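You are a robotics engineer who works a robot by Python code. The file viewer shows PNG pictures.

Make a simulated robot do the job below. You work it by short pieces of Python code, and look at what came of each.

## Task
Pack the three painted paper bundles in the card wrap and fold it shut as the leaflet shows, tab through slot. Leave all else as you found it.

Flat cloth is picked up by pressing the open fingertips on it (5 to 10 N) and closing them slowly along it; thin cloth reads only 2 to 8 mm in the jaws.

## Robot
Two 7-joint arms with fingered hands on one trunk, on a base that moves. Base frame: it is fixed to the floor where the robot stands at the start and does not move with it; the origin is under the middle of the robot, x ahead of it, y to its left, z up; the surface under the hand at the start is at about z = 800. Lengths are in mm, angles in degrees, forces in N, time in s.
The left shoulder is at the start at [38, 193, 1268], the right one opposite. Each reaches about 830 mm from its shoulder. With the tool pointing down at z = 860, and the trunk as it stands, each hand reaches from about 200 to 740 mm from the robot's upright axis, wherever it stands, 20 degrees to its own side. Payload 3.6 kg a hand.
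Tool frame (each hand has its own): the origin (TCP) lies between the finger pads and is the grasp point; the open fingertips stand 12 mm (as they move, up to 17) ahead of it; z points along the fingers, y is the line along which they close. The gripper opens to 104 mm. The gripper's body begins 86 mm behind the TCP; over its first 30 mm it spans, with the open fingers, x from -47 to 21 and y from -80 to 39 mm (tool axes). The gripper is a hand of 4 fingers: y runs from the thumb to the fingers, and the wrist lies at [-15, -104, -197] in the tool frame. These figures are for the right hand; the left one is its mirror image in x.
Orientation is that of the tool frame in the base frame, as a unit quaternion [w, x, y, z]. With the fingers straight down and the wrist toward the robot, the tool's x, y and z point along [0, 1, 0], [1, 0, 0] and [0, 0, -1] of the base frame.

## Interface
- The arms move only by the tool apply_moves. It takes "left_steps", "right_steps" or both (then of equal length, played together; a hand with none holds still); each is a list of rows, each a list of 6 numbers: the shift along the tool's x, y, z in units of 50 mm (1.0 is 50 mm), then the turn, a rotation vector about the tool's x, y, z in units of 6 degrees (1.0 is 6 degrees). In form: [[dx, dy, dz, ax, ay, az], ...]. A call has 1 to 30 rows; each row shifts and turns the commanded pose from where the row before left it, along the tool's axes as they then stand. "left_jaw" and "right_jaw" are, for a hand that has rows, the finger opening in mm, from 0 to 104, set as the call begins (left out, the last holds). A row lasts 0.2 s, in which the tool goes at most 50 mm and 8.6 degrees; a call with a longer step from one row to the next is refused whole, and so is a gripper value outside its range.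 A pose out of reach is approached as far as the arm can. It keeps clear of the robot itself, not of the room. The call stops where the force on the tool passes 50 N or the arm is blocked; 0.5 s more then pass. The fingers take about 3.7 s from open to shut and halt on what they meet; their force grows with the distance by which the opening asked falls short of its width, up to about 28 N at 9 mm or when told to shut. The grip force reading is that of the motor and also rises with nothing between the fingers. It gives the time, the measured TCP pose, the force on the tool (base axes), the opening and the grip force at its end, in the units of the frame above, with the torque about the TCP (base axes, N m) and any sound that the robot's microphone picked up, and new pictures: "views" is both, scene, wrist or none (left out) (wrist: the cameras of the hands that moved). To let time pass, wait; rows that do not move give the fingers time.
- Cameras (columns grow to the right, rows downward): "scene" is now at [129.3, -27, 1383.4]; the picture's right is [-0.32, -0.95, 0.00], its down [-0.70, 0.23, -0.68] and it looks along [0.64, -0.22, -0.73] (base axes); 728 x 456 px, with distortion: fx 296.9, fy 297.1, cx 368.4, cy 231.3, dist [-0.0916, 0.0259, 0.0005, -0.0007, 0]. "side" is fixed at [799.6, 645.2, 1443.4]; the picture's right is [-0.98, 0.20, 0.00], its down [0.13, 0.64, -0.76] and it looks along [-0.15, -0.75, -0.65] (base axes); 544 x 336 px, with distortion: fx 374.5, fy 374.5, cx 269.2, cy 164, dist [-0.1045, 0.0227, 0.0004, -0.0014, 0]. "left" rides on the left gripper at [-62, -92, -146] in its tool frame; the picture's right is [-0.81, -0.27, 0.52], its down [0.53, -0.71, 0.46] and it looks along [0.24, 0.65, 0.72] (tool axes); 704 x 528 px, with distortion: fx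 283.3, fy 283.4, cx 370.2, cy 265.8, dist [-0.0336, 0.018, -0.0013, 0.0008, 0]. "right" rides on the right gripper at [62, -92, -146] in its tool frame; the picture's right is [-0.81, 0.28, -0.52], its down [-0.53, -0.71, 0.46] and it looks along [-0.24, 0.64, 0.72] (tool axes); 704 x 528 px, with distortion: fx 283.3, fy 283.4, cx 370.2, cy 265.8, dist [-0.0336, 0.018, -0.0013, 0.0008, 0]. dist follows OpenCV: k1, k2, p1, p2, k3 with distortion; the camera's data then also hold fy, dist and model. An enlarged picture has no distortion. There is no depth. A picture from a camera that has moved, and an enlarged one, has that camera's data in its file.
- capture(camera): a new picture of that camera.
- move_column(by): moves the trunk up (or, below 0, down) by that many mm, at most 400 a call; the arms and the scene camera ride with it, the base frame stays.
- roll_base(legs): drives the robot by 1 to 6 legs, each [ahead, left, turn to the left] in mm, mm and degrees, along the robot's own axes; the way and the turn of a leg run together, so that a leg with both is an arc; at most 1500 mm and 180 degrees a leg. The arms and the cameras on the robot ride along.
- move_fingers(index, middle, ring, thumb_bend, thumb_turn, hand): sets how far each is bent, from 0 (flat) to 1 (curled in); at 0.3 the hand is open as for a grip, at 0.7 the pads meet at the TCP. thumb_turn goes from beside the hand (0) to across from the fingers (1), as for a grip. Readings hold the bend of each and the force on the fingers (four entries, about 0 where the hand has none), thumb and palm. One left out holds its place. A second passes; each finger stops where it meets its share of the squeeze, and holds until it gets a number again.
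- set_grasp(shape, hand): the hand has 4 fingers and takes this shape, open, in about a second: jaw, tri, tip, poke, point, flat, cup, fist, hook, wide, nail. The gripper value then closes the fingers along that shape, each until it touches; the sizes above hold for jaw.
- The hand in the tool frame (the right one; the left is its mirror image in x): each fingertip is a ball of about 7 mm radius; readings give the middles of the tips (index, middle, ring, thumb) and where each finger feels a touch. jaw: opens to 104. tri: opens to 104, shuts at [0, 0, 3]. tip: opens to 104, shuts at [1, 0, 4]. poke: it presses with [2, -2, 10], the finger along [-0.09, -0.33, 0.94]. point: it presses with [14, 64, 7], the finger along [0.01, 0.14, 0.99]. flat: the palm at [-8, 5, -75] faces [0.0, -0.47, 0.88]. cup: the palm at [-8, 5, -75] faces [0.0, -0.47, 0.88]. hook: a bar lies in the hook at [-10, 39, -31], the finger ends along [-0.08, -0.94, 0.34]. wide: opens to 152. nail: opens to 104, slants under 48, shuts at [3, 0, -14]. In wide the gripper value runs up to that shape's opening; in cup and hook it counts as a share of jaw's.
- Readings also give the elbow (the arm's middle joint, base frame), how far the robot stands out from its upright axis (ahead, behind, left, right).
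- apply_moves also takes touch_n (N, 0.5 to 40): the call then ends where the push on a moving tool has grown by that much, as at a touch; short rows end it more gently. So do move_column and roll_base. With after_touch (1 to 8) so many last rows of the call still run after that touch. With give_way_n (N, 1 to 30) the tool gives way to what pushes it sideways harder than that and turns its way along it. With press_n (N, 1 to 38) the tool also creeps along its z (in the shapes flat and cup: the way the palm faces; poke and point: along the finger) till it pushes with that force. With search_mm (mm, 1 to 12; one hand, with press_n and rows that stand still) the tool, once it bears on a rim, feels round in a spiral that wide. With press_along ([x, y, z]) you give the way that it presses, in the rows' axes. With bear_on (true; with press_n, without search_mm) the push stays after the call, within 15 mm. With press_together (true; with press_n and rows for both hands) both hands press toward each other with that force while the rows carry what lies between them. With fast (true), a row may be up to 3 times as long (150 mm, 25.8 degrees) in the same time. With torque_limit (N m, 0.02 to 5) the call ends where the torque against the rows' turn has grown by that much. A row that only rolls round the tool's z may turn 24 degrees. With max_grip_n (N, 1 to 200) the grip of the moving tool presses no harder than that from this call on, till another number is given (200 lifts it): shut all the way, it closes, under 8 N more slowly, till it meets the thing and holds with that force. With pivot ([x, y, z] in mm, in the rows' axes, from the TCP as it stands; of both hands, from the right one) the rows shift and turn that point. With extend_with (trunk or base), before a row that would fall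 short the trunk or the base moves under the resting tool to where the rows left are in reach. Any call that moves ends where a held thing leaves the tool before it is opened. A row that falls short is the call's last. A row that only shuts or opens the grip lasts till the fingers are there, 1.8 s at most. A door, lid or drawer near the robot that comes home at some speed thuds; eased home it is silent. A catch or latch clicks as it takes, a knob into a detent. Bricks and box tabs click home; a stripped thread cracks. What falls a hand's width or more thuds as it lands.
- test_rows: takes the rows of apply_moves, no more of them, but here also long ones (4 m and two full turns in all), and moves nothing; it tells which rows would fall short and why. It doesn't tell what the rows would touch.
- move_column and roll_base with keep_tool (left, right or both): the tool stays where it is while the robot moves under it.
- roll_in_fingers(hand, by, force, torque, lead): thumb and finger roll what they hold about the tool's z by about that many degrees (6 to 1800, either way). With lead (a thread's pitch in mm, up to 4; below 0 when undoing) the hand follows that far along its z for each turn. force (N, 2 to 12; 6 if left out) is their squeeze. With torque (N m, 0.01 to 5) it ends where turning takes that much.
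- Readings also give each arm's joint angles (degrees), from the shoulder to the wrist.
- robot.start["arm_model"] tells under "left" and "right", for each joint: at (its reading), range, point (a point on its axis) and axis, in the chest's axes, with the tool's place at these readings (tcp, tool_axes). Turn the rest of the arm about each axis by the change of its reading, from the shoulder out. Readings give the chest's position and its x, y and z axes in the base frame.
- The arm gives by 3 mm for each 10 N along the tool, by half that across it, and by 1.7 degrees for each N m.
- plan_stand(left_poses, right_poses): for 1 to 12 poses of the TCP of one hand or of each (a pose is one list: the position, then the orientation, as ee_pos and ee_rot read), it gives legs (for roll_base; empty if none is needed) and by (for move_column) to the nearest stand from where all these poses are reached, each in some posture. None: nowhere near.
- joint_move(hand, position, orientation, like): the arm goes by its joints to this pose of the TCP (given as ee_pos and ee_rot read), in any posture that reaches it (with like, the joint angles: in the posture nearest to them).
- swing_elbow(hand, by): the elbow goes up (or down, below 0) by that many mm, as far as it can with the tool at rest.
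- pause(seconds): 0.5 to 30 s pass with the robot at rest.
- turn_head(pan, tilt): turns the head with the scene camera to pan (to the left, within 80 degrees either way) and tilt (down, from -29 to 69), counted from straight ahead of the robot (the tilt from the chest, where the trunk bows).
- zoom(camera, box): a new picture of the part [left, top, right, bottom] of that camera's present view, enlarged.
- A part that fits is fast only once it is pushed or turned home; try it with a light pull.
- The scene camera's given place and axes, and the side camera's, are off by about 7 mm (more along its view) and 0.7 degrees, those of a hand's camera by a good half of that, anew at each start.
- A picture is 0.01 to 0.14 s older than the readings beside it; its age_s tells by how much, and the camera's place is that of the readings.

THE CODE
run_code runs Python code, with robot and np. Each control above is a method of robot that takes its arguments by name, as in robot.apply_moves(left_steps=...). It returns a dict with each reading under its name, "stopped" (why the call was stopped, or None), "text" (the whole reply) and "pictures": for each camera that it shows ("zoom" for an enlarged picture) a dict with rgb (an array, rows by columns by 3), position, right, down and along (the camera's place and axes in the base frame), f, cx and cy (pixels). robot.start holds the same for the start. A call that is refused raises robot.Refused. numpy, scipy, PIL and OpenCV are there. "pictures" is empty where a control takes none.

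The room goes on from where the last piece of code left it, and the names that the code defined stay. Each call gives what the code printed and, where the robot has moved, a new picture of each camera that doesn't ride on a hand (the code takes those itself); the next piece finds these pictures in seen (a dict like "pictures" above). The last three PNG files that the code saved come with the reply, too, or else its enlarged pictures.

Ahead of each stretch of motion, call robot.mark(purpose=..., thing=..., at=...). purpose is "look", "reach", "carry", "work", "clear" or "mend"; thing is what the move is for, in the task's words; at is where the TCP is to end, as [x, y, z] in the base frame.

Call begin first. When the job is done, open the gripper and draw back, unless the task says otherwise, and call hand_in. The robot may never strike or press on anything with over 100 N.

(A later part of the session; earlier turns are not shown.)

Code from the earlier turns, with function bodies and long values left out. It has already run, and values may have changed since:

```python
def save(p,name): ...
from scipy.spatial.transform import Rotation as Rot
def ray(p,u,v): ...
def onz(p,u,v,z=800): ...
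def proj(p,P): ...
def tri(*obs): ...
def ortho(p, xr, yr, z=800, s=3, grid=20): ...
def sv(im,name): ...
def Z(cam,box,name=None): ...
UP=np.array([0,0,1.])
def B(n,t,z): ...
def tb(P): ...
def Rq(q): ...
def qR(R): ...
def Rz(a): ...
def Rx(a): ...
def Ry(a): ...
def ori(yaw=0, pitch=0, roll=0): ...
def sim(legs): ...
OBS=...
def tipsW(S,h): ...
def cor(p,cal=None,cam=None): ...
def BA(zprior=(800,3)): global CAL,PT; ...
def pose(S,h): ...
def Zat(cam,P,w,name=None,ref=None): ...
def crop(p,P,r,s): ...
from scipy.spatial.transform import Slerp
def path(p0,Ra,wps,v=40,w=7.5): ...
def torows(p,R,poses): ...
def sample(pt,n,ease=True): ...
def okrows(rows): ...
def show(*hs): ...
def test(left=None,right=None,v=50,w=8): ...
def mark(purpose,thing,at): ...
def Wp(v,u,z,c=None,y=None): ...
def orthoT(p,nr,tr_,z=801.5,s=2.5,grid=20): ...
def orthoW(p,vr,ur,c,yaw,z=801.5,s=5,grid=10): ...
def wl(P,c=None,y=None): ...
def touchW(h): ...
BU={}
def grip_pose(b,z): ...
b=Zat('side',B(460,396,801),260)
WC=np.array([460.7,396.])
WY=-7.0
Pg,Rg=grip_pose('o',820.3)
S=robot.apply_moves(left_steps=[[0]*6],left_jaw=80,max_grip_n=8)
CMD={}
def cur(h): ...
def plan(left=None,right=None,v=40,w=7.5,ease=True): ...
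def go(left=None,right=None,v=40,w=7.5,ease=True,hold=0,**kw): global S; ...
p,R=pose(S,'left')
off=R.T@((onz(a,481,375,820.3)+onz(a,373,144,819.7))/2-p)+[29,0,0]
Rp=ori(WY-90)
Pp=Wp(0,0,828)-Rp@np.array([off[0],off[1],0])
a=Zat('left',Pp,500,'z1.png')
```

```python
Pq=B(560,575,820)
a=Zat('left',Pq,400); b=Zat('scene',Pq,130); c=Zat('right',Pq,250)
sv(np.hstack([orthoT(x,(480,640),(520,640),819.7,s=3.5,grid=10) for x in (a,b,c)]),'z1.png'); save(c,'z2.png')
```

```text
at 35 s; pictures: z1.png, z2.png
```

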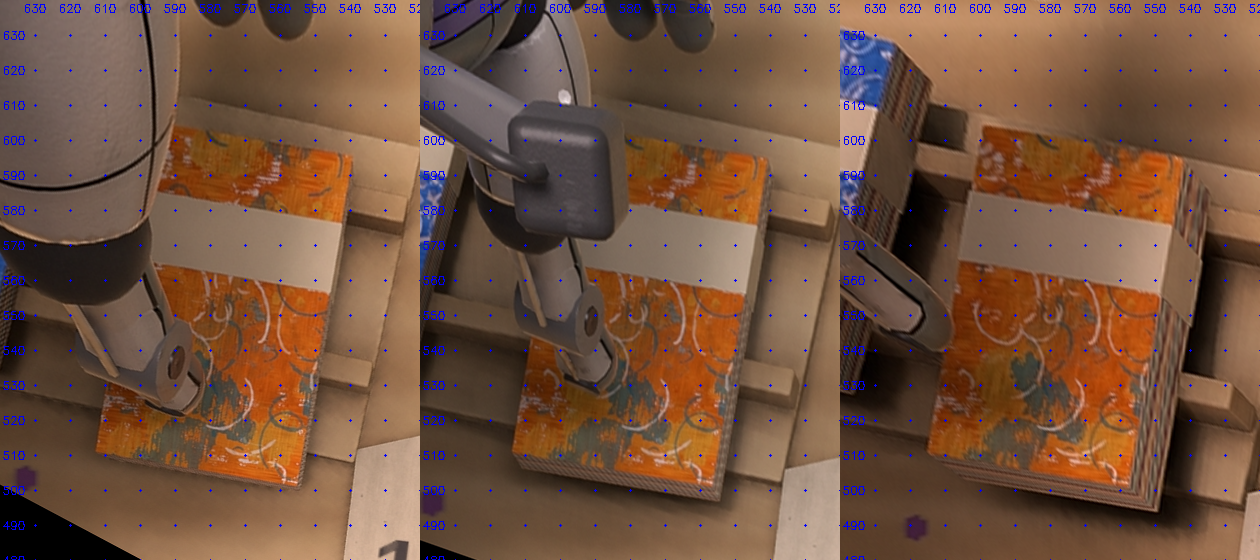

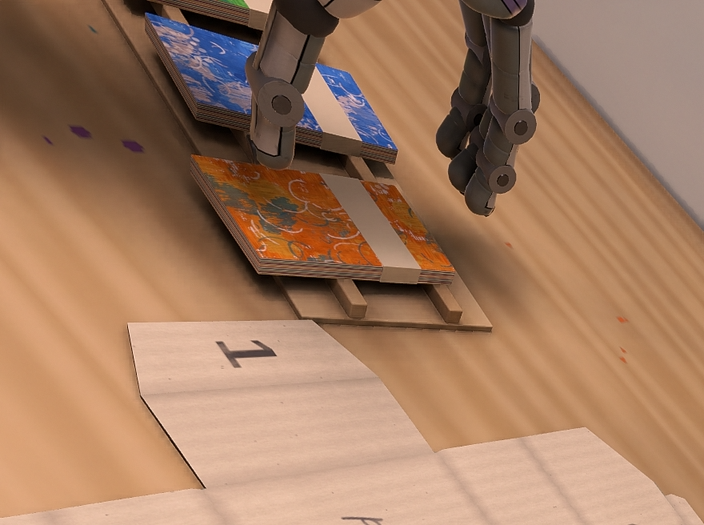

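```python
BU['o']=(np.array([552.7,576.5]),-9.)
def grip_pose(b,z):
    c,y=BU[b]; R=ori(y,1.3); return B(c[0],c[1],z)-ori(y)@np.array([4.,-3,0]),R
Pg,Rg=grip_pose('o',818.3)
mark('mend','orange paper bundle',Pg)
go(left=[(Pg+UP*24,Rg)],v=3,left_jaw=116)
print(S['left_grip_width'])
go(left=[(Pg,Rg)],v=10)
show('left')
```

```text
114.1
t 38.0 stopped None []
left tcp [555.7 572.1 818.1] y [0.99, -0.16, 0.02] z [0.02, -0.0, -1.0] F [ 0.1 -0.4 -0.7] w 114.3 g 0.0 ff [0.1, 0.0, 0.1, 0.0, 0.0, 0.0]
  tips [[617.3, 555.4, 819.3], [621.2, 572.4, 818.3], [624.7, 588.9, 822.7], [490.3, 581.6, 817.9]] q [58.7, 43.7, -73.2, 98.4, 20.9, -53.2, 59.4] elb [ 270.2  816.7 1094. ]
at 38 s; pictures: scene, side
```

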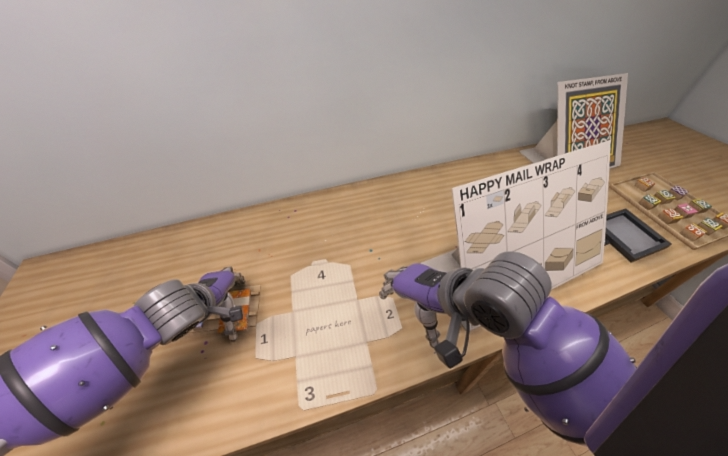

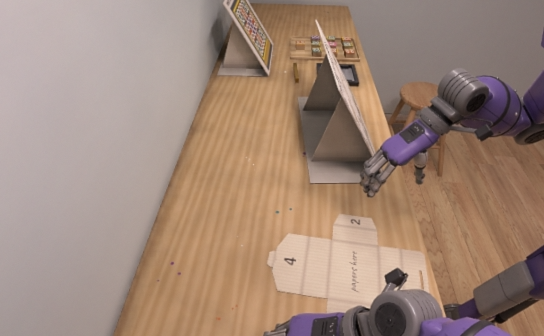

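```python
S=robot.apply_moves(left_steps=[[0]*6],left_jaw=84,max_grip_n=6)
show('left'); print(S['left_fingertips'],S.get('left_touch'))
a=Zat('left',Pq,400,'z1.png'); c=Zat('right',Pq,200,'z2.png')
```

```text
t 39.3 stopped None []
left tcp [556.  572.1 818.5] y [0.99, -0.16, 0.02] z [0.02, -0.0, -1.0] F [0.7 0.1 0.8] w 93.5 g 5.8 ff [4.6, 1.9, 1.2, 0.1, 7.1, 0.1]
  tips [[603.9, 558.7, 815.5], [605.9, 575.1, 815.5], [608.7, 591.9, 820.4], [499.4, 581.3, 814.7]] q [58.8, 43.7, -73.2, 98.4, 20.9, -53.2, 59.4] elb [ 270.2  816.7 1094. ]
[[-5.4, 49.4, 4.0], [11.1, 48.7, 4.0], [28.2, 48.8, -0.9], [-0.1, -57.4, 2.6]] [[-5.7, 43.9, 4.0], [10.9, 44.3, 4.5], [28.6, 43.0, -0.1], [-1.1, -51.0, -2.1]]
at 39 s; pictures: scene, side, z1.png, z2.png
```

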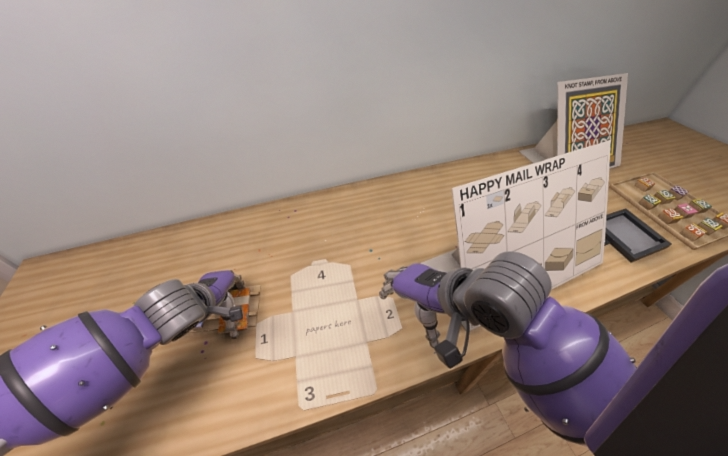

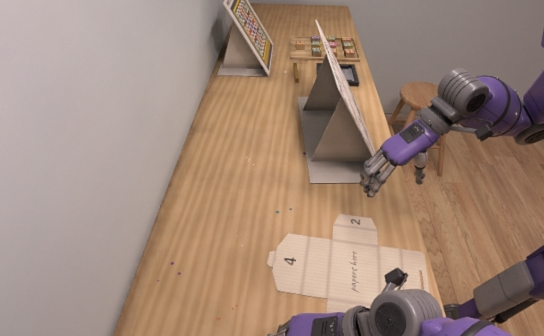

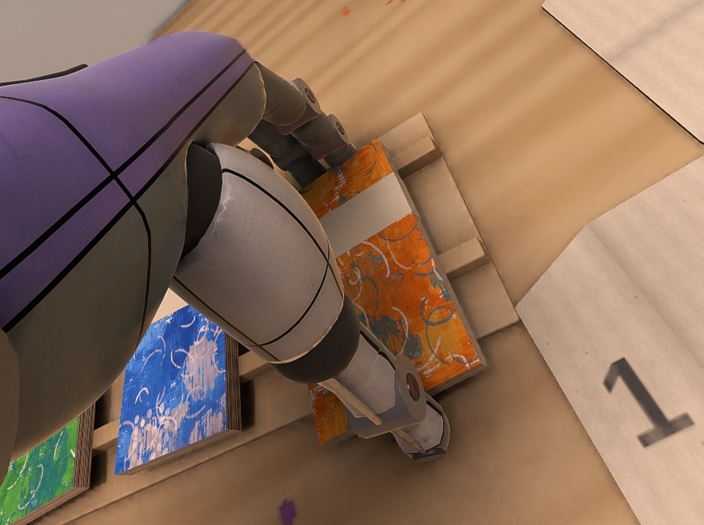

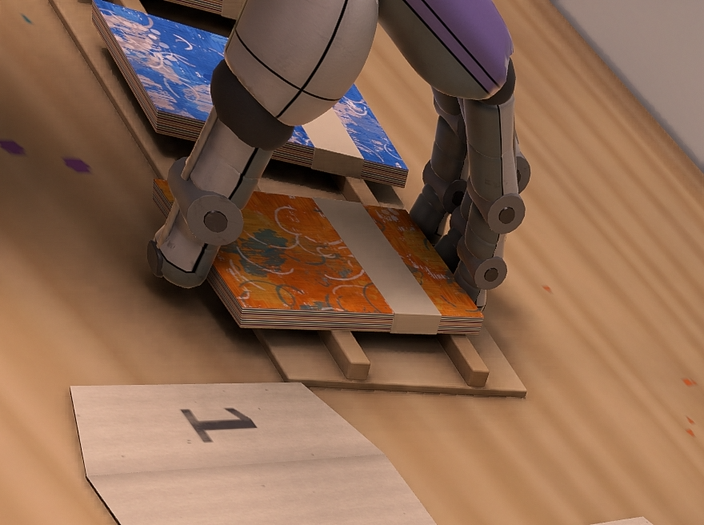

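```python
p,R=pose(S,'left')
e1=onz(a,482,362,819.7);e2=onz(a,378,140,819.7)
off=R.T@((e1+e2)/2-p)+[29,0,0]; d=R.T@(e2-e1); dy=np.degrees(np.arctan2(d[0],d[1])); print(off,dy)
def carry(name,off,dy,zh):
    p,R=cur('left')
    Rp=ori(WY-90-dy,1.3); Pp=Wp(0,0,zh)-ori(WY-90-dy)@np.array([off[0],off[1],0])
    mark('carry',name,Pp-UP*10)
    Rm=Slerp([0,1],Rot.from_matrix([R,Rp]))(0.5).as_matrix(); Pm=(p+Pp)/2; Pm[2]=zh+35
    go(left=[(p+UP*25,R,15),(Pm,Rm),(Pp+UP*10,Rp),(Pp,Rp,12)],v=30)
    show('left'); print(S['left_fingertips'],S.get('left_touch'),tb(Pp))
carry('orange paper bundle',off,dy,824)
a=Zat('left',Wp(0,0,815),500,'z1.png'); c=Zat('right',Wp(0,0,815),400,'z2.png')
```

```text
[ 4.  -0.2 -1.2] 1.2080696650953375
t 42.9 stopped None []
left tcp [457.4 396.2 825.8] y [-0.14, -0.99, 0.03] z [-0.0, -0.03, -1.0] F [-0.5  0.3 -1. ] w 93.7 g 5.7 ff [4.1, 1.4, 0.7, 0.0, 5.9, 0.1]
  tips [[444.7, 349.0, 823.1], [461.5, 346.4, 823.2], [478.4, 344.0, 828.2], [465.4, 453.0, 821.6]] q [76.6, 27.1, -93.4, 86.3, 93.2, -42.4, -50.2] elb [ 349.3  736.1 1122.1]
[[-5.9, 48.5, 4.0], [11.1, 48.7, 4.0], [28.2, 48.8, -0.9], [-0.1, -57.4, 2.6]] [[-6.2, 43.0, 3.6], [11.0, 42.7, 4.7], [27.1, 43.1, 0.8], [-0.7, -52.4, -1.9]] [456.7 396.3 824. ]
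at 43 s; pictures: scene, side, z1.png, z2.png
```

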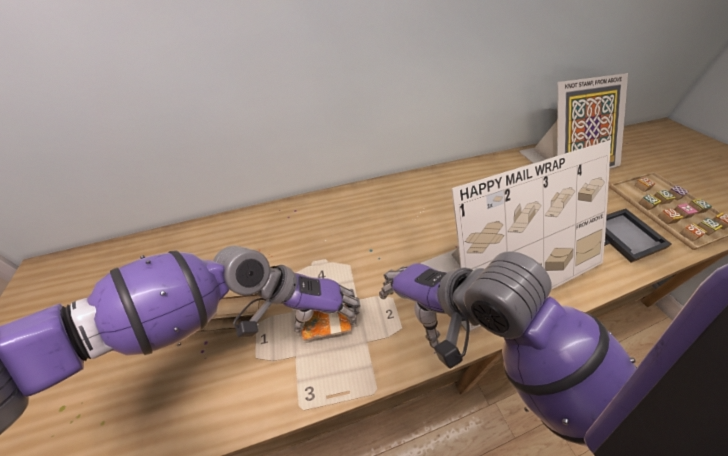

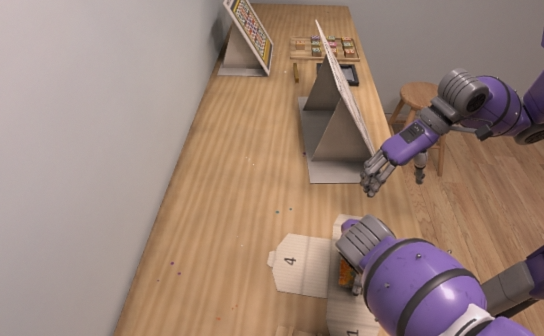

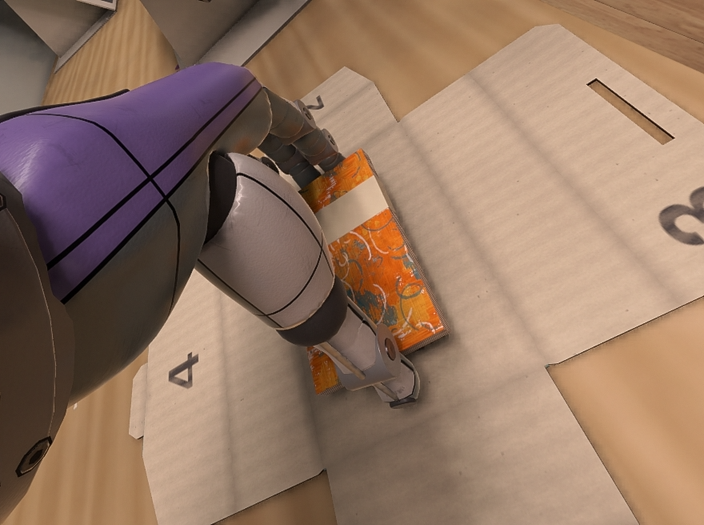

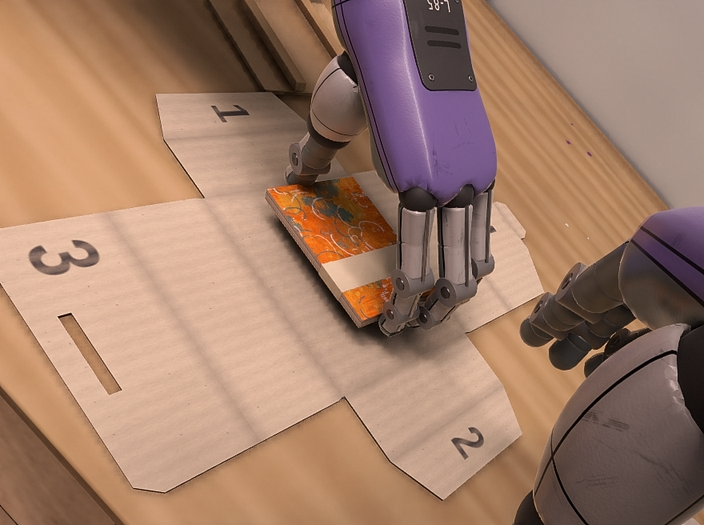

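```python
p,R=cur('left')
go(left=[(p+B(-1,-4,-10),R)],v=5)
show('left')
mark('clear','orange paper bundle',p+UP*20)
S=robot.apply_moves(left_steps=[[0]*6],left_jaw=116)
show('left')
p,R=cur('left')
Pg,Rg=grip_pose('b',819.0)
mark('reach','blue paper bundle',Pg)
Rm=Slerp([0,1],Rot.from_matrix([R,Rg]))(0.5).as_matrix(); Pm=(p+Pg)/2; Pm[2]=865
go(left=[(p+UP*25,R,15),(Pm,Rm),(Pg+UP*28,Rg),(Pg,Rg,12)],v=35)
show('left'); print(tb(Pg))
a=Zat('left',Pg,400,'z1.png'); c=Zat('scene',Wp(0,0,810),160); sv(orthoW(c,(-70,70),(-90,90),WC,WY,809.3,s=4),'z2.png')
```

```text
t 44.0 stopped None []
left tcp [455.1 391.6 813.8] y [-0.14, -0.99, 0.02] z [-0.0, -0.02, -1.0] F [ 0.3  0.6 -0.6] w 90.8 g 6.0 ff [4.1, 1.4, 0.4, 0.0, 5.8, 0.1]
  tips [[442.5, 344.3, 810.9], [459.3, 341.7, 811.0], [476.3, 339.4, 815.9], [461.8, 450.1, 810.8]] q [76.1, 25.9, -95.0, 84.5, 93.8, -40.7, -51.1] elb [ 350.   731.9 1119.7]
t 45.7 stopped None []
left tcp [455.1 391.7 814.2] y [-0.14, -0.99, 0.02] z [-0.0, -0.02, -1.0] F [-0.2  0.8  0. ] w 116.5 g 0.1 ff [0.0, 0.0, 0.0, 0.0, 0.0, 0.0]
  tips [[440.5, 329.0, 815.4], [456.2, 325.2, 815.0], [472.5, 324.2, 818.9], [462.9, 455.4, 814.5]] q [76.1, 25.9, -94.9, 84.6, 93.7, -40.8, -51.1] elb [ 351.2  729.4 1115.7]
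t 49.6 stopped None []
left tcp [590.1 658.2 818.5] y [0.97, -0.25, 0.02] z [0.02, -0.01, -1.0] F [-0.6  0.4 -1.1] w 116.8 g 0.1 ff [0.0, 0.0, 0.0, 0.0, 0.0, 0.1]
  tips [[650.8, 636.8, 819.6], [656.3, 651.9, 819.1], [659.1, 668.0, 822.9], [527.6, 673.0, 818.9]] q [66.4, 51.3, -79.4, 87.5, 38.7, -35.4, 42.5] elb [ 266.7  843.4 1135.1]
[590.6 658.1 819. ]
at 50 s; pictures: scene, side, z1.png, z2.png
```

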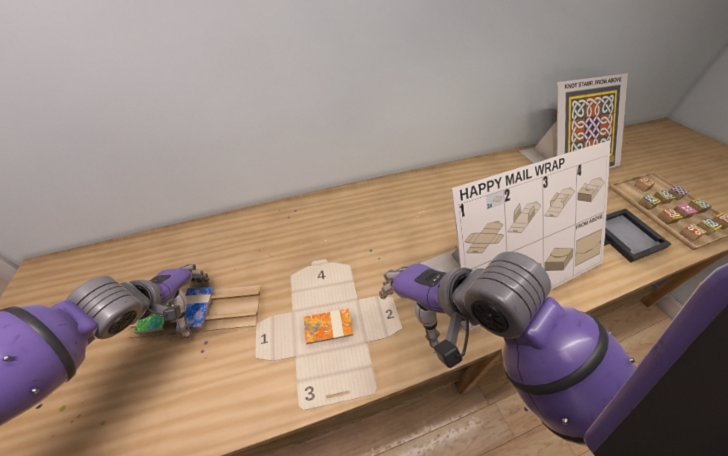

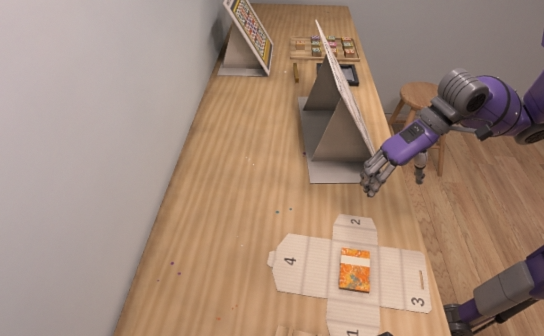

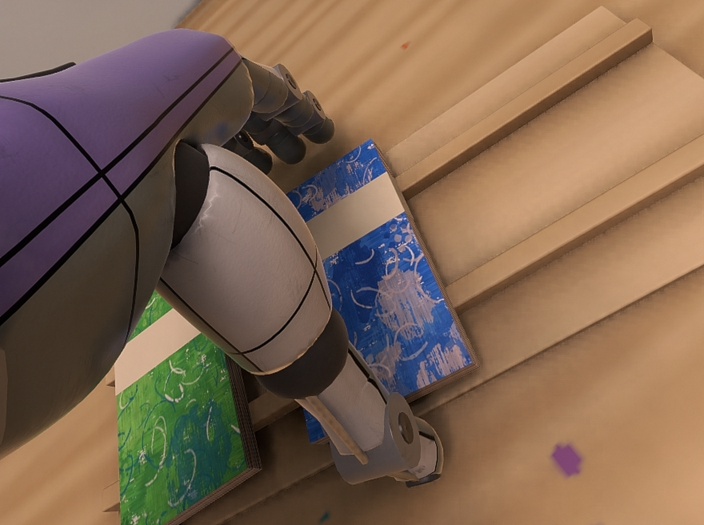

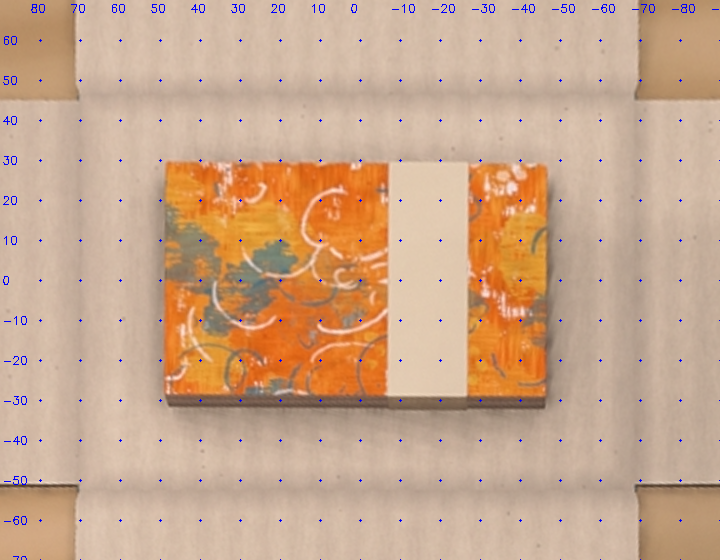

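```python
S=robot.apply_moves(left_steps=[[0]*6],left_jaw=84,max_grip_n=6)
show('left'); print(S['left_fingertips'],S.get('left_touch'))
tc=S['left_touch']
assert tc[3] is not None and tc[0] is not None
off=np.array([4,(tc[0][1]+tc[3][1])/2,0])
carry('blue paper bundle',off,1.0,826)
a=Zat('left',Wp(0,0,815),400,'z1.png'); c=Zat('right',Wp(0,0,815),300,'z2.png')
```

```text
t 50.9 stopped None []
left tcp [590.9 656.4 819.5] y [0.97, -0.25, 0.02] z [0.02, -0.01, -1.0] F [1.3 0.3 1.8] w 94.4 g 6.1 ff [6.1, 1.8, 0.3, 0.1, 7.1, 0.1]
  tips [[639.0, 637.7, 815.7], [642.5, 654.4, 816.5], [645.9, 669.4, 820.6], [533.9, 671.1, 816.1]] q [66.4, 51.3, -79.4, 87.6, 38.6, -35.4, 42.5] elb [ 266.7  843.4 1135.1]
[[-6.2, 51.1, 5.0], [10.8, 50.4, 4.1], [26.2, 50.1, -0.1], [0.2, -58.9, 2.0]] [[-6.5, 43.9, 1.1], [11.0, 44.2, 3.3], [26.7, 43.9, 0.9], [-0.4, -50.8, -1.1]]
t 54.4 stopped None []
left tcp [457.4 393.1 825.7] y [-0.14, -0.99, 0.03] z [-0.0, -0.03, -1.0] F [-0.3 -0.6 -1. ] w 94.7 g 6.2 ff [5.3, 1.5, 0.6, 0.0, 7.5, 0.1]
  tips [[444.1, 343.3, 822.0], [461.0, 341.6, 822.9], [476.3, 339.9, 827.2], [465.0, 449.1, 821.9]] q [78.0, 26.5, -95.8, 86.0, 94.8, -40.8, -50.3] elb [ 353.   734.1 1128.9]
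[[-6.2, 51.1, 5.0], [10.8, 50.4, 4.1], [26.2, 50.1, -0.1], [-0.3, -56.6, 2.3]] [[-6.2, 45.1, 2.0], [11.4, 43.9, 4.4], [27.2, 42.9, 0.6], [0.2, -49.9, -1.0]] [456.3 393.1 826. ]
at 54 s; pictures: scene, side, z1.png, z2.png
```

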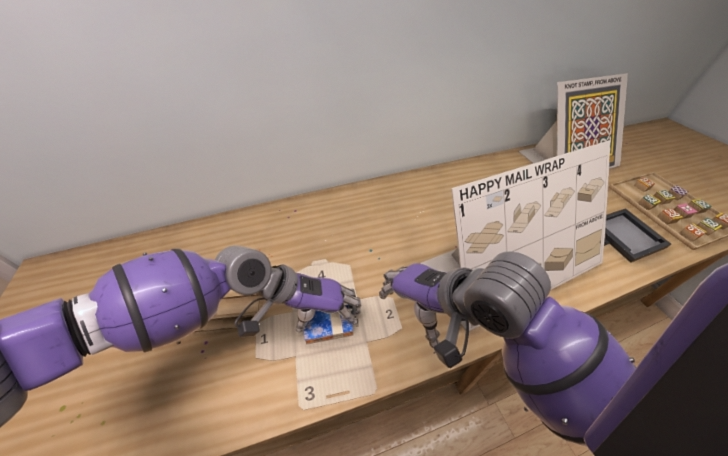

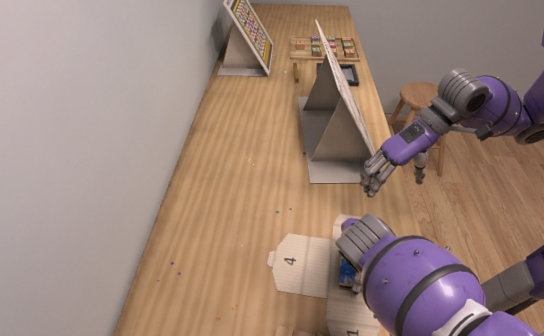

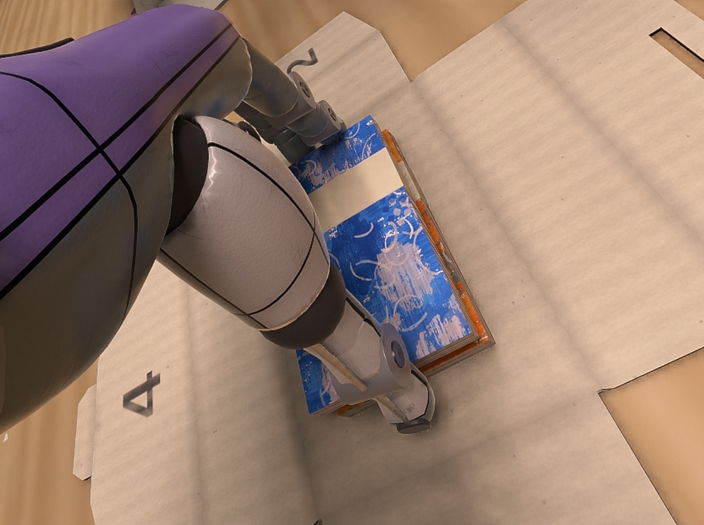

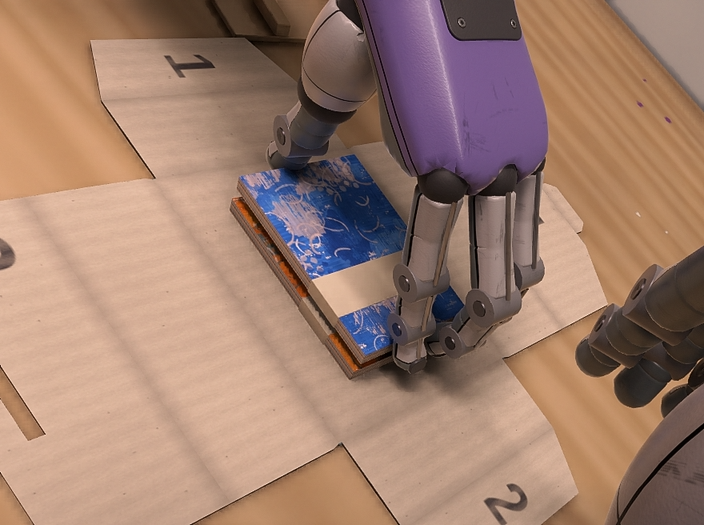

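```python
p,R=cur('left')
go(left=[(p+B(0,1,-7.5),R)],v=4)
show('left')
mark('clear','blue paper bundle',p+UP*20)
S=robot.apply_moves(left_steps=[[0]*6],left_jaw=116)
p,R=cur('left')
Pg,Rg=grip_pose('g',819.0)
mark('reach','green paper bundle',Pg)
Rm=Slerp([0,1],Rot.from_matrix([R,Rg]))(0.5).as_matrix(); Pm=(p+Pg)/2; Pm[2]=865
wps=[(p+UP*25,R,15),(Pm,Rm),(Pg+UP*28,Rg),(Pg,Rg,12)]
go(left=wps,v=38)
show('left'); print(tb(Pg))
a=Zat('left',Pg,400,'z1.png'); c=Zat('scene',Wp(0,0,810),160); sv(orthoW(c,(-70,70),(-90,90),WC,WY,817.1,s=4),'z2.png')
```

```text
t 55.0 stopped None []
left tcp [456.5 394.6 817.2] y [-0.14, -0.99, 0.03] z [-0.0, -0.03, -1.0] F [ 0.2 -0.1  2. ] w 94.7 g 5.8 ff [4.9, 1.7, 0.6, 0.1, 7.6, 0.0]
  tips [[443.2, 344.8, 813.5], [460.2, 343.1, 814.4], [475.5, 341.4, 818.6], [464.0, 450.6, 813.4]] q [77.1, 26.4, -95.7, 85.0, 95.0, -40.6, -51.3] elb [ 354.6  728.5 1122.2]
t 60.7 stopped None []
left tcp [613.5 742.1 818.9] y [0.99, -0.14, 0.02] z [0.02, -0.01, -1.0] F [ 0.2 -1.  -0.8] w 112.0 g 0.1 ff [0.1, 0.1, 0.0, 0.1, 0.0, 0.0]
  tips [[672.1, 727.7, 819.0], [679.8, 743.8, 819.5], [681.3, 760.0, 823.2], [548.6, 751.0, 818.8]] q [72.5, 54.8, -86.2, 77.3, 50.9, -27.5, 36.3] elb [ 269.7  858.7 1155.4]
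[611.  744.1 819. ]
at 61 s; pictures: scene, side, z1.png, z2.png
```

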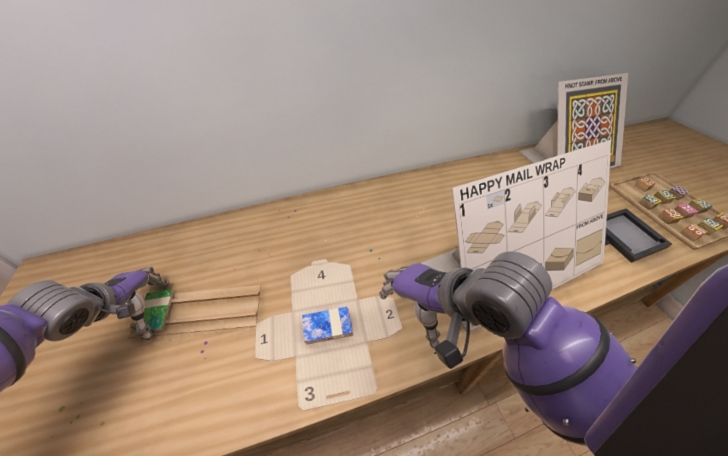

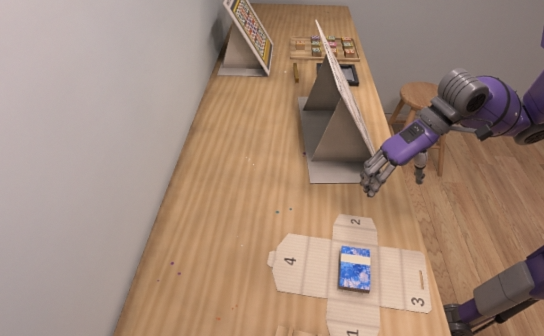

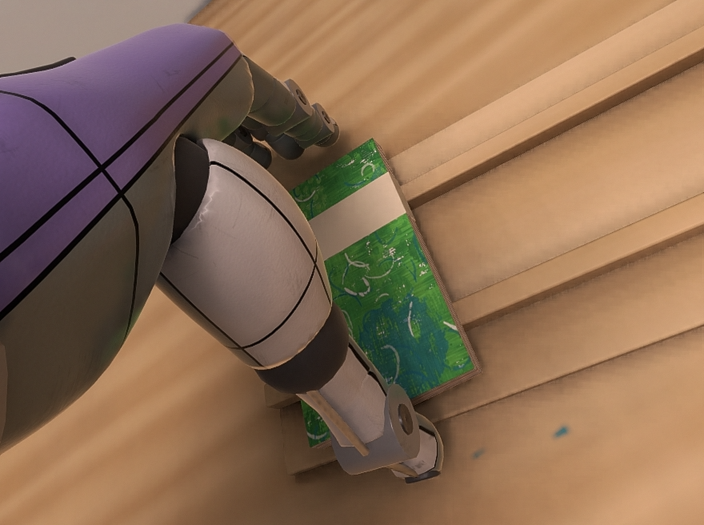

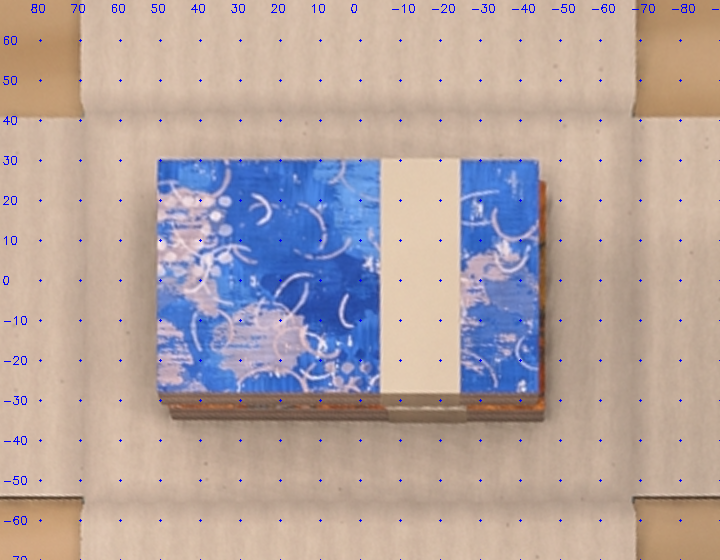

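```python
S=robot.apply_moves(left_steps=[[0]*6],left_jaw=84,max_grip_n=6)
show('left'); print(S['left_fingertips'],S.get('left_touch'))
tc=S['left_touch']
assert tc[3] is not None and tc[0] is not None
off=np.array([5.5,(tc[0][1]+tc[3][1])/2+1.5,0])
carry('green paper bundle',off,1.0,833)
assert not S['stopped']
p,R=cur('left'); dz=pose(S,'left')[0][2]-826.5
go(left=[(p-UP*dz,R)],v=4)
show('left')
a=Zat('left',Wp(0,0,815),400,'z1.png'); c=Zat('right',Wp(0,0,815),300,'z2.png')
```

```text
t 61.9 stopped None []
left tcp [613.  742.3 819.4] y [0.99, -0.14, 0.02] z [0.02, -0.01, -1.0] F [0.1 0.2 1.6] w 94.2 g 5.7 ff [1.9, 2.2, 1.9, 0.0, 6.1, 0.0]
  tips [[665.8, 729.2, 816.2], [665.9, 746.2, 816.5], [668.2, 762.8, 820.6], [558.4, 748.7, 815.5]] q [72.7, 54.9, -86.2, 77.3, 51.1, -27.6, 36.1] elb [ 269.7  858.7 1155.4]
[[-5.7, 54.0, 4.2], [11.1, 51.8, 3.8], [27.9, 51.9, -0.4], [-1.2, -55.0, 2.9]] [[-6.0, 46.7, -0.8], [10.9, 47.3, 4.1], [27.2, 45.7, -0.9], [-1.2, -47.8, -1.8]]
t 65.7 stopped None []
left tcp [455.3 398.4 833.2] y [-0.14, -0.99, 0.02] z [-0.0, -0.02, -1.0] F [-0.4  0.2  0.1] w 94.2 g 6.3 ff [1.9, 2.2, 1.5, 0.0, 5.0, 0.1]
  tips [[441.9, 345.7, 830.1], [458.8, 345.4, 830.5], [474.4, 342.9, 835.0], [463.6, 452.9, 829.5]] q [79.7, 27.7, -96.8, 88.0, 95.5, -40.9, -49.5] elb [ 352.4  738.2 1134. ]
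[[-5.7, 54.0, 4.2], [11.1, 51.8, 3.8], [26.9, 52.2, -0.7], [0.3, -55.2, 2.6]] [[-6.0, 46.8, 0.4], [10.0, 45.8, 4.3], [27.1, 45.8, -0.5], [-0.5, -48.8, -0.6]] [455.4 397.7 833. ]
t 66.4 stopped None []
left tcp [455.2 398.8 825.4] y [-0.14, -0.99, 0.02] z [-0.0, -0.02, -1.0] F [0.6 0.1 1.5] w 94.2 g 6.2 ff [2.0, 2.0, 1.1, 0.0, 5.3, 0.0]
  tips [[441.9, 346.0, 822.4], [458.8, 345.8, 822.8], [474.4, 343.3, 827.2], [462.3, 453.6, 821.4]] q [78.8, 27.3, -96.8, 86.9, 95.5, -40.5, -50.3] elb [ 350.6  735.6 1131.1]
at 66 s; pictures: scene, side, z1.png, z2.png
```

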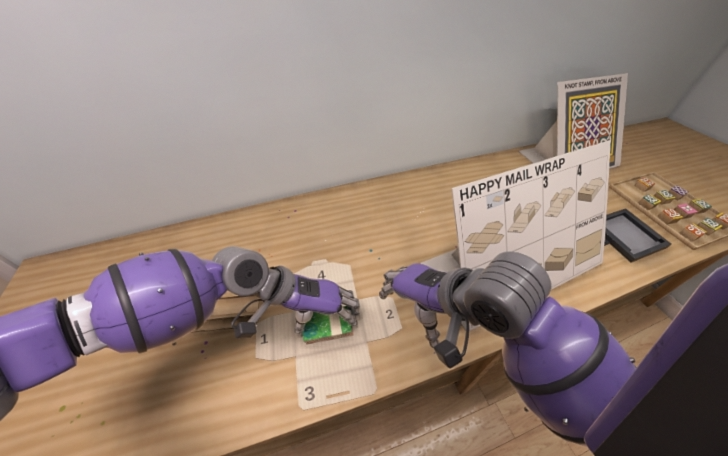

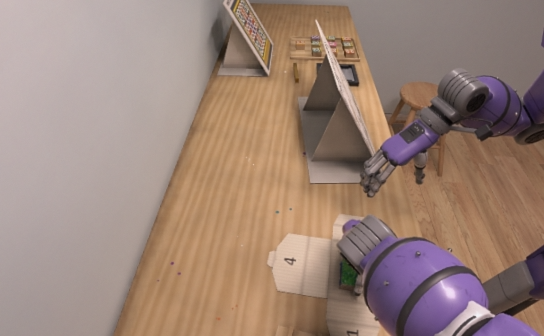

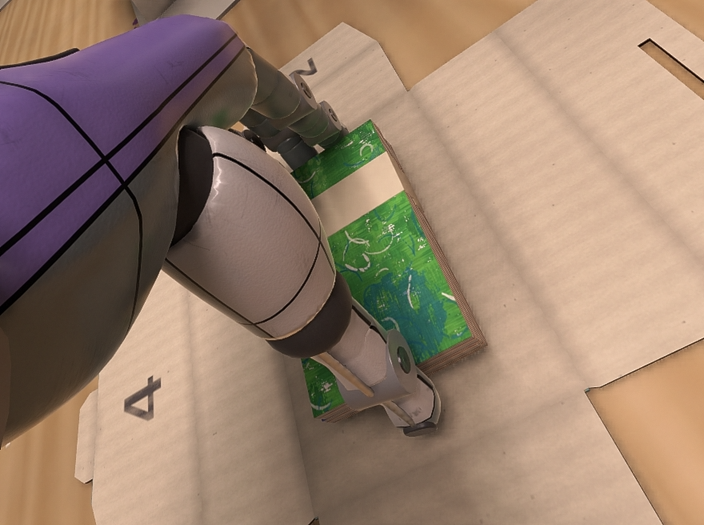

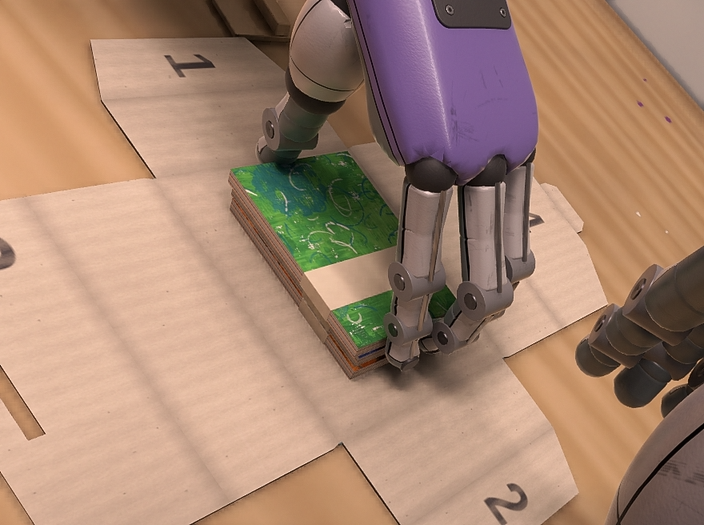

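```python
p,R=cur('left')
mark('clear','green paper bundle',p+UP*25)
S=robot.apply_moves(left_steps=[[0]*6],left_jaw=110)
Ra=ori(WY-90); Pa=Wp(-8,128,840)
mark('reach','flap 1 of the card wrap',Pa)
go(left=[(p+UP*24,R,14),(Wp(-6,60,855),Ra),(Pa,Ra)],v=30)
S=robot.set_grasp(shape='nail',hand='left')
print(S['left_fingertips'],S['left_bend'])
S=robot.apply_moves(left_steps=[[0]*6]*3,left_jaw=40)
show('left');print(S['left_fingertips'],S['left_bend'])
a=Zat('left',Pa,300,'z1.png'); c=Zat('right',Pa,160,'z2.png'); b=Zat('scene',Pa,122,'z3.png')
```

```text
[[0.1, 57.7, 2.2], [8.7, -4.0, -40.1], [23.9, -6.8, -52.3], [0.3, -60.5, 1.0]] [0.32, 0.89, 0.93, 0.34, 0.98]
t 73.4 stopped None []
left tcp [466.5 523.8 842.1] y [-0.13, -0.99, 0.0] z [-0.0, -0.0, -1.0] F [-0.   0.4  0.2] w 40.4 g 0.0 ff [0.0, 0.1, 0.0, 0.0, 0.1, 0.0]
  tips [[462.0, 497.2, 856.2], [476.4, 527.2, 889.0], [492.0, 528.1, 898.2], [468.6, 551.6, 857.1]] q [79.4, 44.7, -93.8, 91.8, 104.8, -45.9, -65.2] elb [ 313.5  818.2 1155. ]
[[-1.1, 27.0, -14.0], [9.4, -4.4, -46.9], [24.7, -7.3, -56.2], [-1.4, -27.8, -15.1]] [0.65, 0.93, 0.95, 0.42, 1.0]
at 73 s; pictures: scene, side, z1.png, z2.png, z3.png
```

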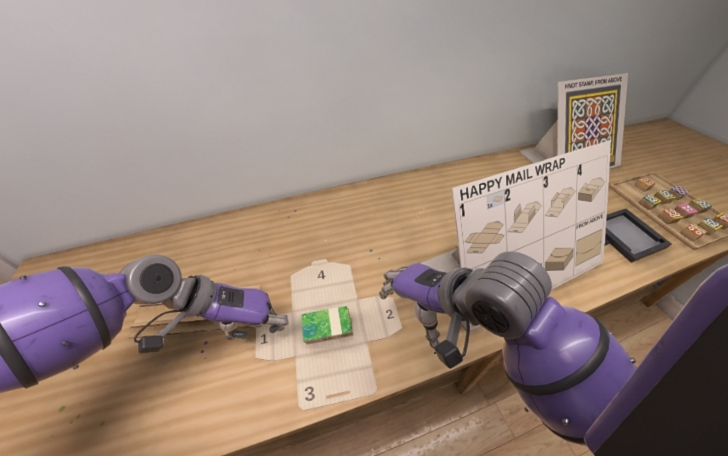

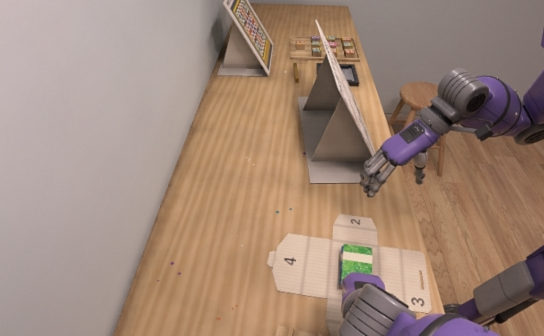

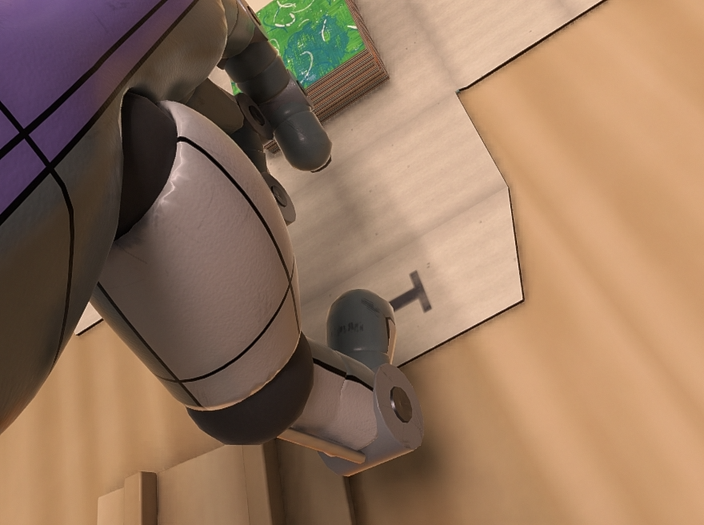

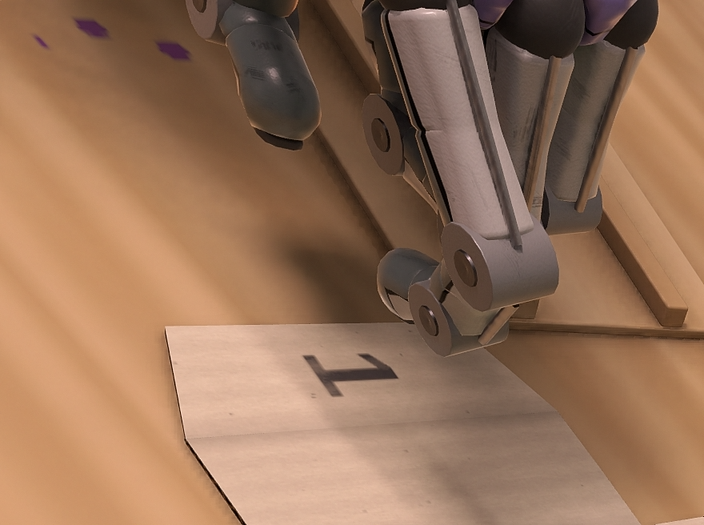

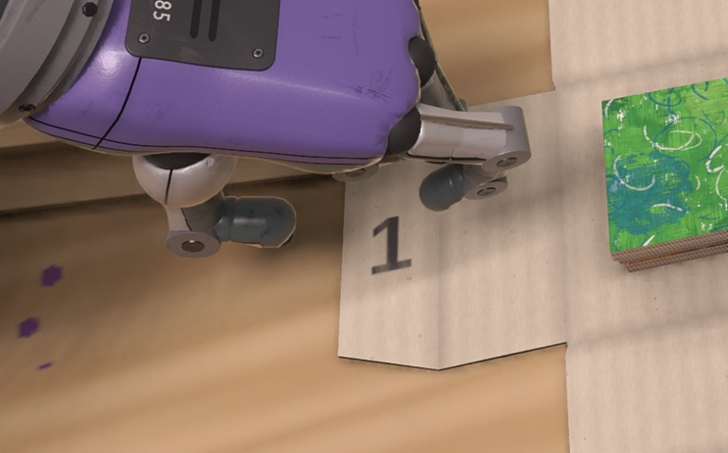

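```python
def tool(P,h='left'):
    p,R=pose(S,h); return R.T@(P-p)
def onx(pic,u,v,x,h='left'):
    p,R=pose(S,h); o,d=ray(pic,u,v); o=R.T@(o-p); d=R.T@d; return o+d*(x-o[0])/d[0]
for nm,ob in {'midDIP':[(c,380,135),(a,281,198),(b,355,175)],'thIP':[(a,402,405),(b,193,247),(c,197,3)],'ixPIP':[(c,465,267),(b,508,160)],'ixDIP':[(c,428,320),(b,487,190)]}.items():
    X,e=tri(*ob); print(nm,tool(X),np.round(e,1))
print('ringPIP',onx(c,570,215,28))
tl=tipsW(S,'left')
c1=Zat('right',tl[3],118); b1=Zat('scene',tl[3],122); a1=Zat('left',tl[0],118);c2=Zat('right',tl[0],118)
sv(np.vstack([np.hstack([crop(c1,tl[3],100,2),crop(b1,tl[3],50,4)]),np.hstack([crop(a1,tl[0],140,10/7),crop(c2,tl[0],100,2)])]),'z1.png')
print('nail',onx(c,256,130,-6),onx(c,303,147,3))
```

```text
midDIP [  1.3   3.9 -32.4] [0.9 1.4 1.1]
thIP [ -7.7 -49.3 -21.4] [1.3 2.  1. ]
ixPIP [ -9.1  54.1 -42.4] [0.6 0.6]
ixDIP [ -6.5  42.4 -19.7] [0.5 0.5]
ringPIP [ 28.   33.1 -38.4]
nail [ -6.  -26.9  -8.6] [  3.  -24.4  -7.4]
at 73 s; pictures: z1.png
```

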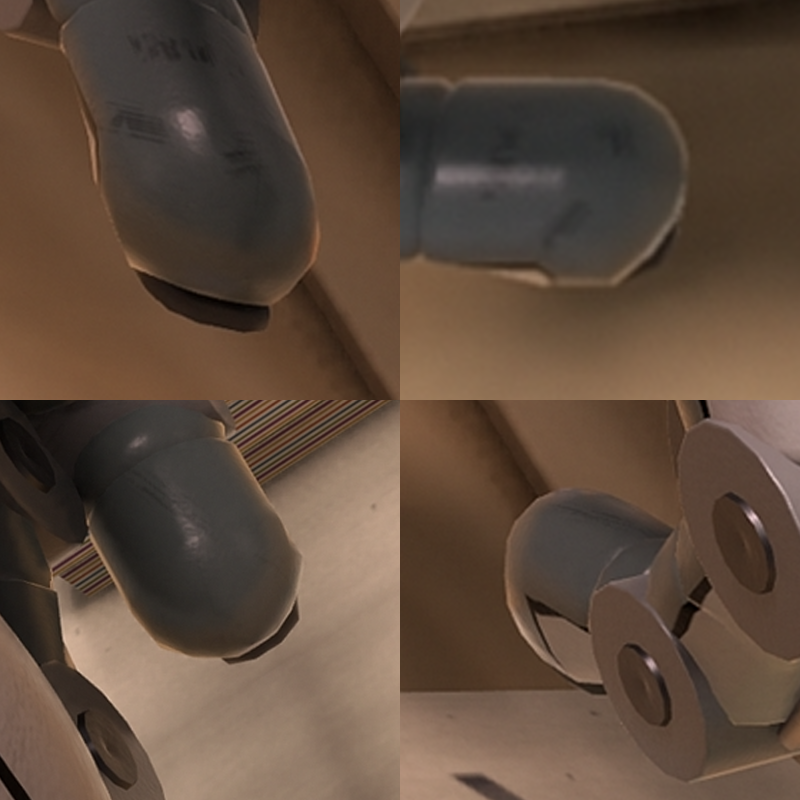

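```python
def at(h,i,P,R): return (P-R@np.array(S[h+'_fingertips'][i]),R)
RL=ori(WY-90+22,5); RR=ori(WY+45,-12,-10)
wl_=[at('left',3,Wp(12,163,820),RL)]
wr_=[at('right',0,Wp(-62,30,875),ori(WY+40,-8,-6)),at('right',0,Wp(-44,90,838),RR),at('right',0,Wp(-41,94,820),RR)]
test(left=wl_,right=wr_)
mark('reach','flap 1 of the card wrap',wl_[-1][0])
S=robot.move_fingers(index=0,middle=0,ring=0,hand='left')
print(S['left_fingertips'],S['left_bend'])
for i in range(4): print(wl(wl_[0][0]+RL@np.array(S['left_fingertips'][i])))
```

```text
every row is in reach
left fingertips at the last pose, as now bent (base frame): [[621.0, 354.0, 824.0], [631.0, 388.0, 854.0], [647.0, 392.0, 863.0], [621.0, 409.0, 820.0]]
right fingertips at the last pose, as now bent (base frame): [[545.0, 365.0, 820.0], [552.0, 349.0, 820.0], [560.0, 335.0, 827.0], [441.0, 314.0, 845.0]]
[[-5.4, 34.6, -10.4], [10.3, -1.2, -40.3], [26.9, -6.6, -48.1], [-1.4, -27.8, -15.1]] [0.56, 0.88, 0.91, 0.42, 1.0]
[ 31.7 103.5 820.8]
[ 32.  144.9 847.4]
[ 45.1 156.7 854.7]
[ 12. 163. 820.]
at 75 s; pictures: scene, side
```

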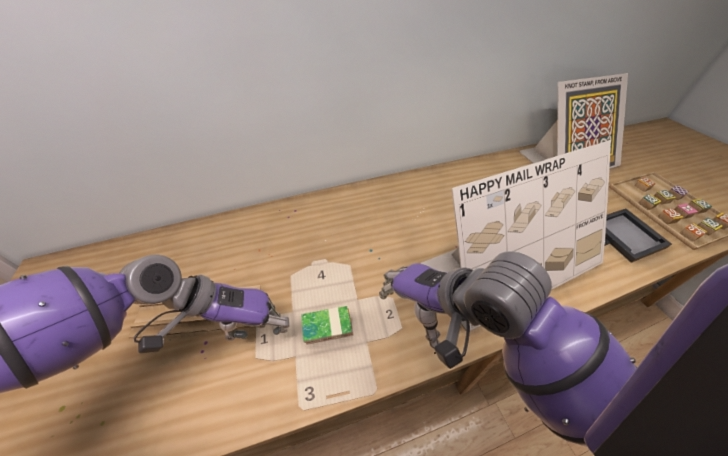

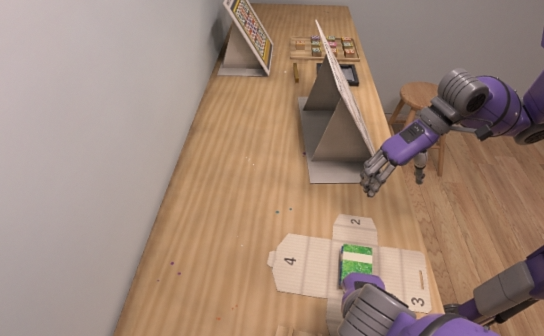

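```python
print(S['text'][-400:])
mark('reach','flap 1 of the card wrap',wr_[-1][0])
go(right=wr_,v=30)
show(); print(S['left_fingertips'],S['left_bend'])
```

```text
0, -58.8, 2.0]]
right_joint angles: [1.7, 26.2, -6.4, 142.6, 22.3, -83.1, 6.8]
right_elbow: [71.2, 87.2, 989.2]
trunk travel left (down, up): [-492.0, 44.0]
robot x, y, heading: [166.1, 400.2, -15.6]
stands out: [490.0, 260.0, 459.0, 394.0]
chest position: [186.4, 394.5, 1274.4]
chest axes: [[0.9217, -0.2588, -0.2889], [0.2703, 0.9628, 0.0], [0.2782, -0.0781, 0.9573]]
head pan, tilt: [-18.4, 47.2]
t 77.0 stopped None []
left tcp [471.5 524.7 840.9] y [-0.11, -0.99, -0.0] z [-0.0, 0.0, -1.0] F [ 8.6  3.1 -2.6] w 66.3 g 0.2 ff [0.0, 0.0, 0.0, 0.1, 0.1, 0.0]
  tips [[463.6, 472.9, 847.3], [481.3, 513.0, 865.7], [497.7, 519.8, 874.7], [473.0, 552.5, 856.1]] q [79.4, 44.5, -93.9, 91.2, 104.6, -45.7, -64.4] elb [ 313.9  817.3 1157.4]
right tcp [388.7 453.2 835.5] y [0.77, 0.6, -0.2] z [-0.05, -0.26, -0.97] F [-7.8 -2.6  1.9] w 101.3 g 0.1 ff [0.1, 0.0, 0.0, 0.0, 0.0, 0.1]
  tips [[430.4, 492.5, 820.5], [440.9, 479.5, 821.8], [448.8, 467.8, 828.1], [343.2, 417.2, 845.2]] q [28.4, 11.1, -53.1, 114.5, 0.9, -89.9, 12.7] elb [173.9 198.8 967.4]
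[[-2.3, 52.4, -6.5], [11.0, 10.6, -24.8], [26.6, 2.1, -33.8], [-1.4, -27.8, -15.1]] [0.38, 0.78, 0.82, 0.42, 1.0]
at 77 s; pictures: scene, side
```

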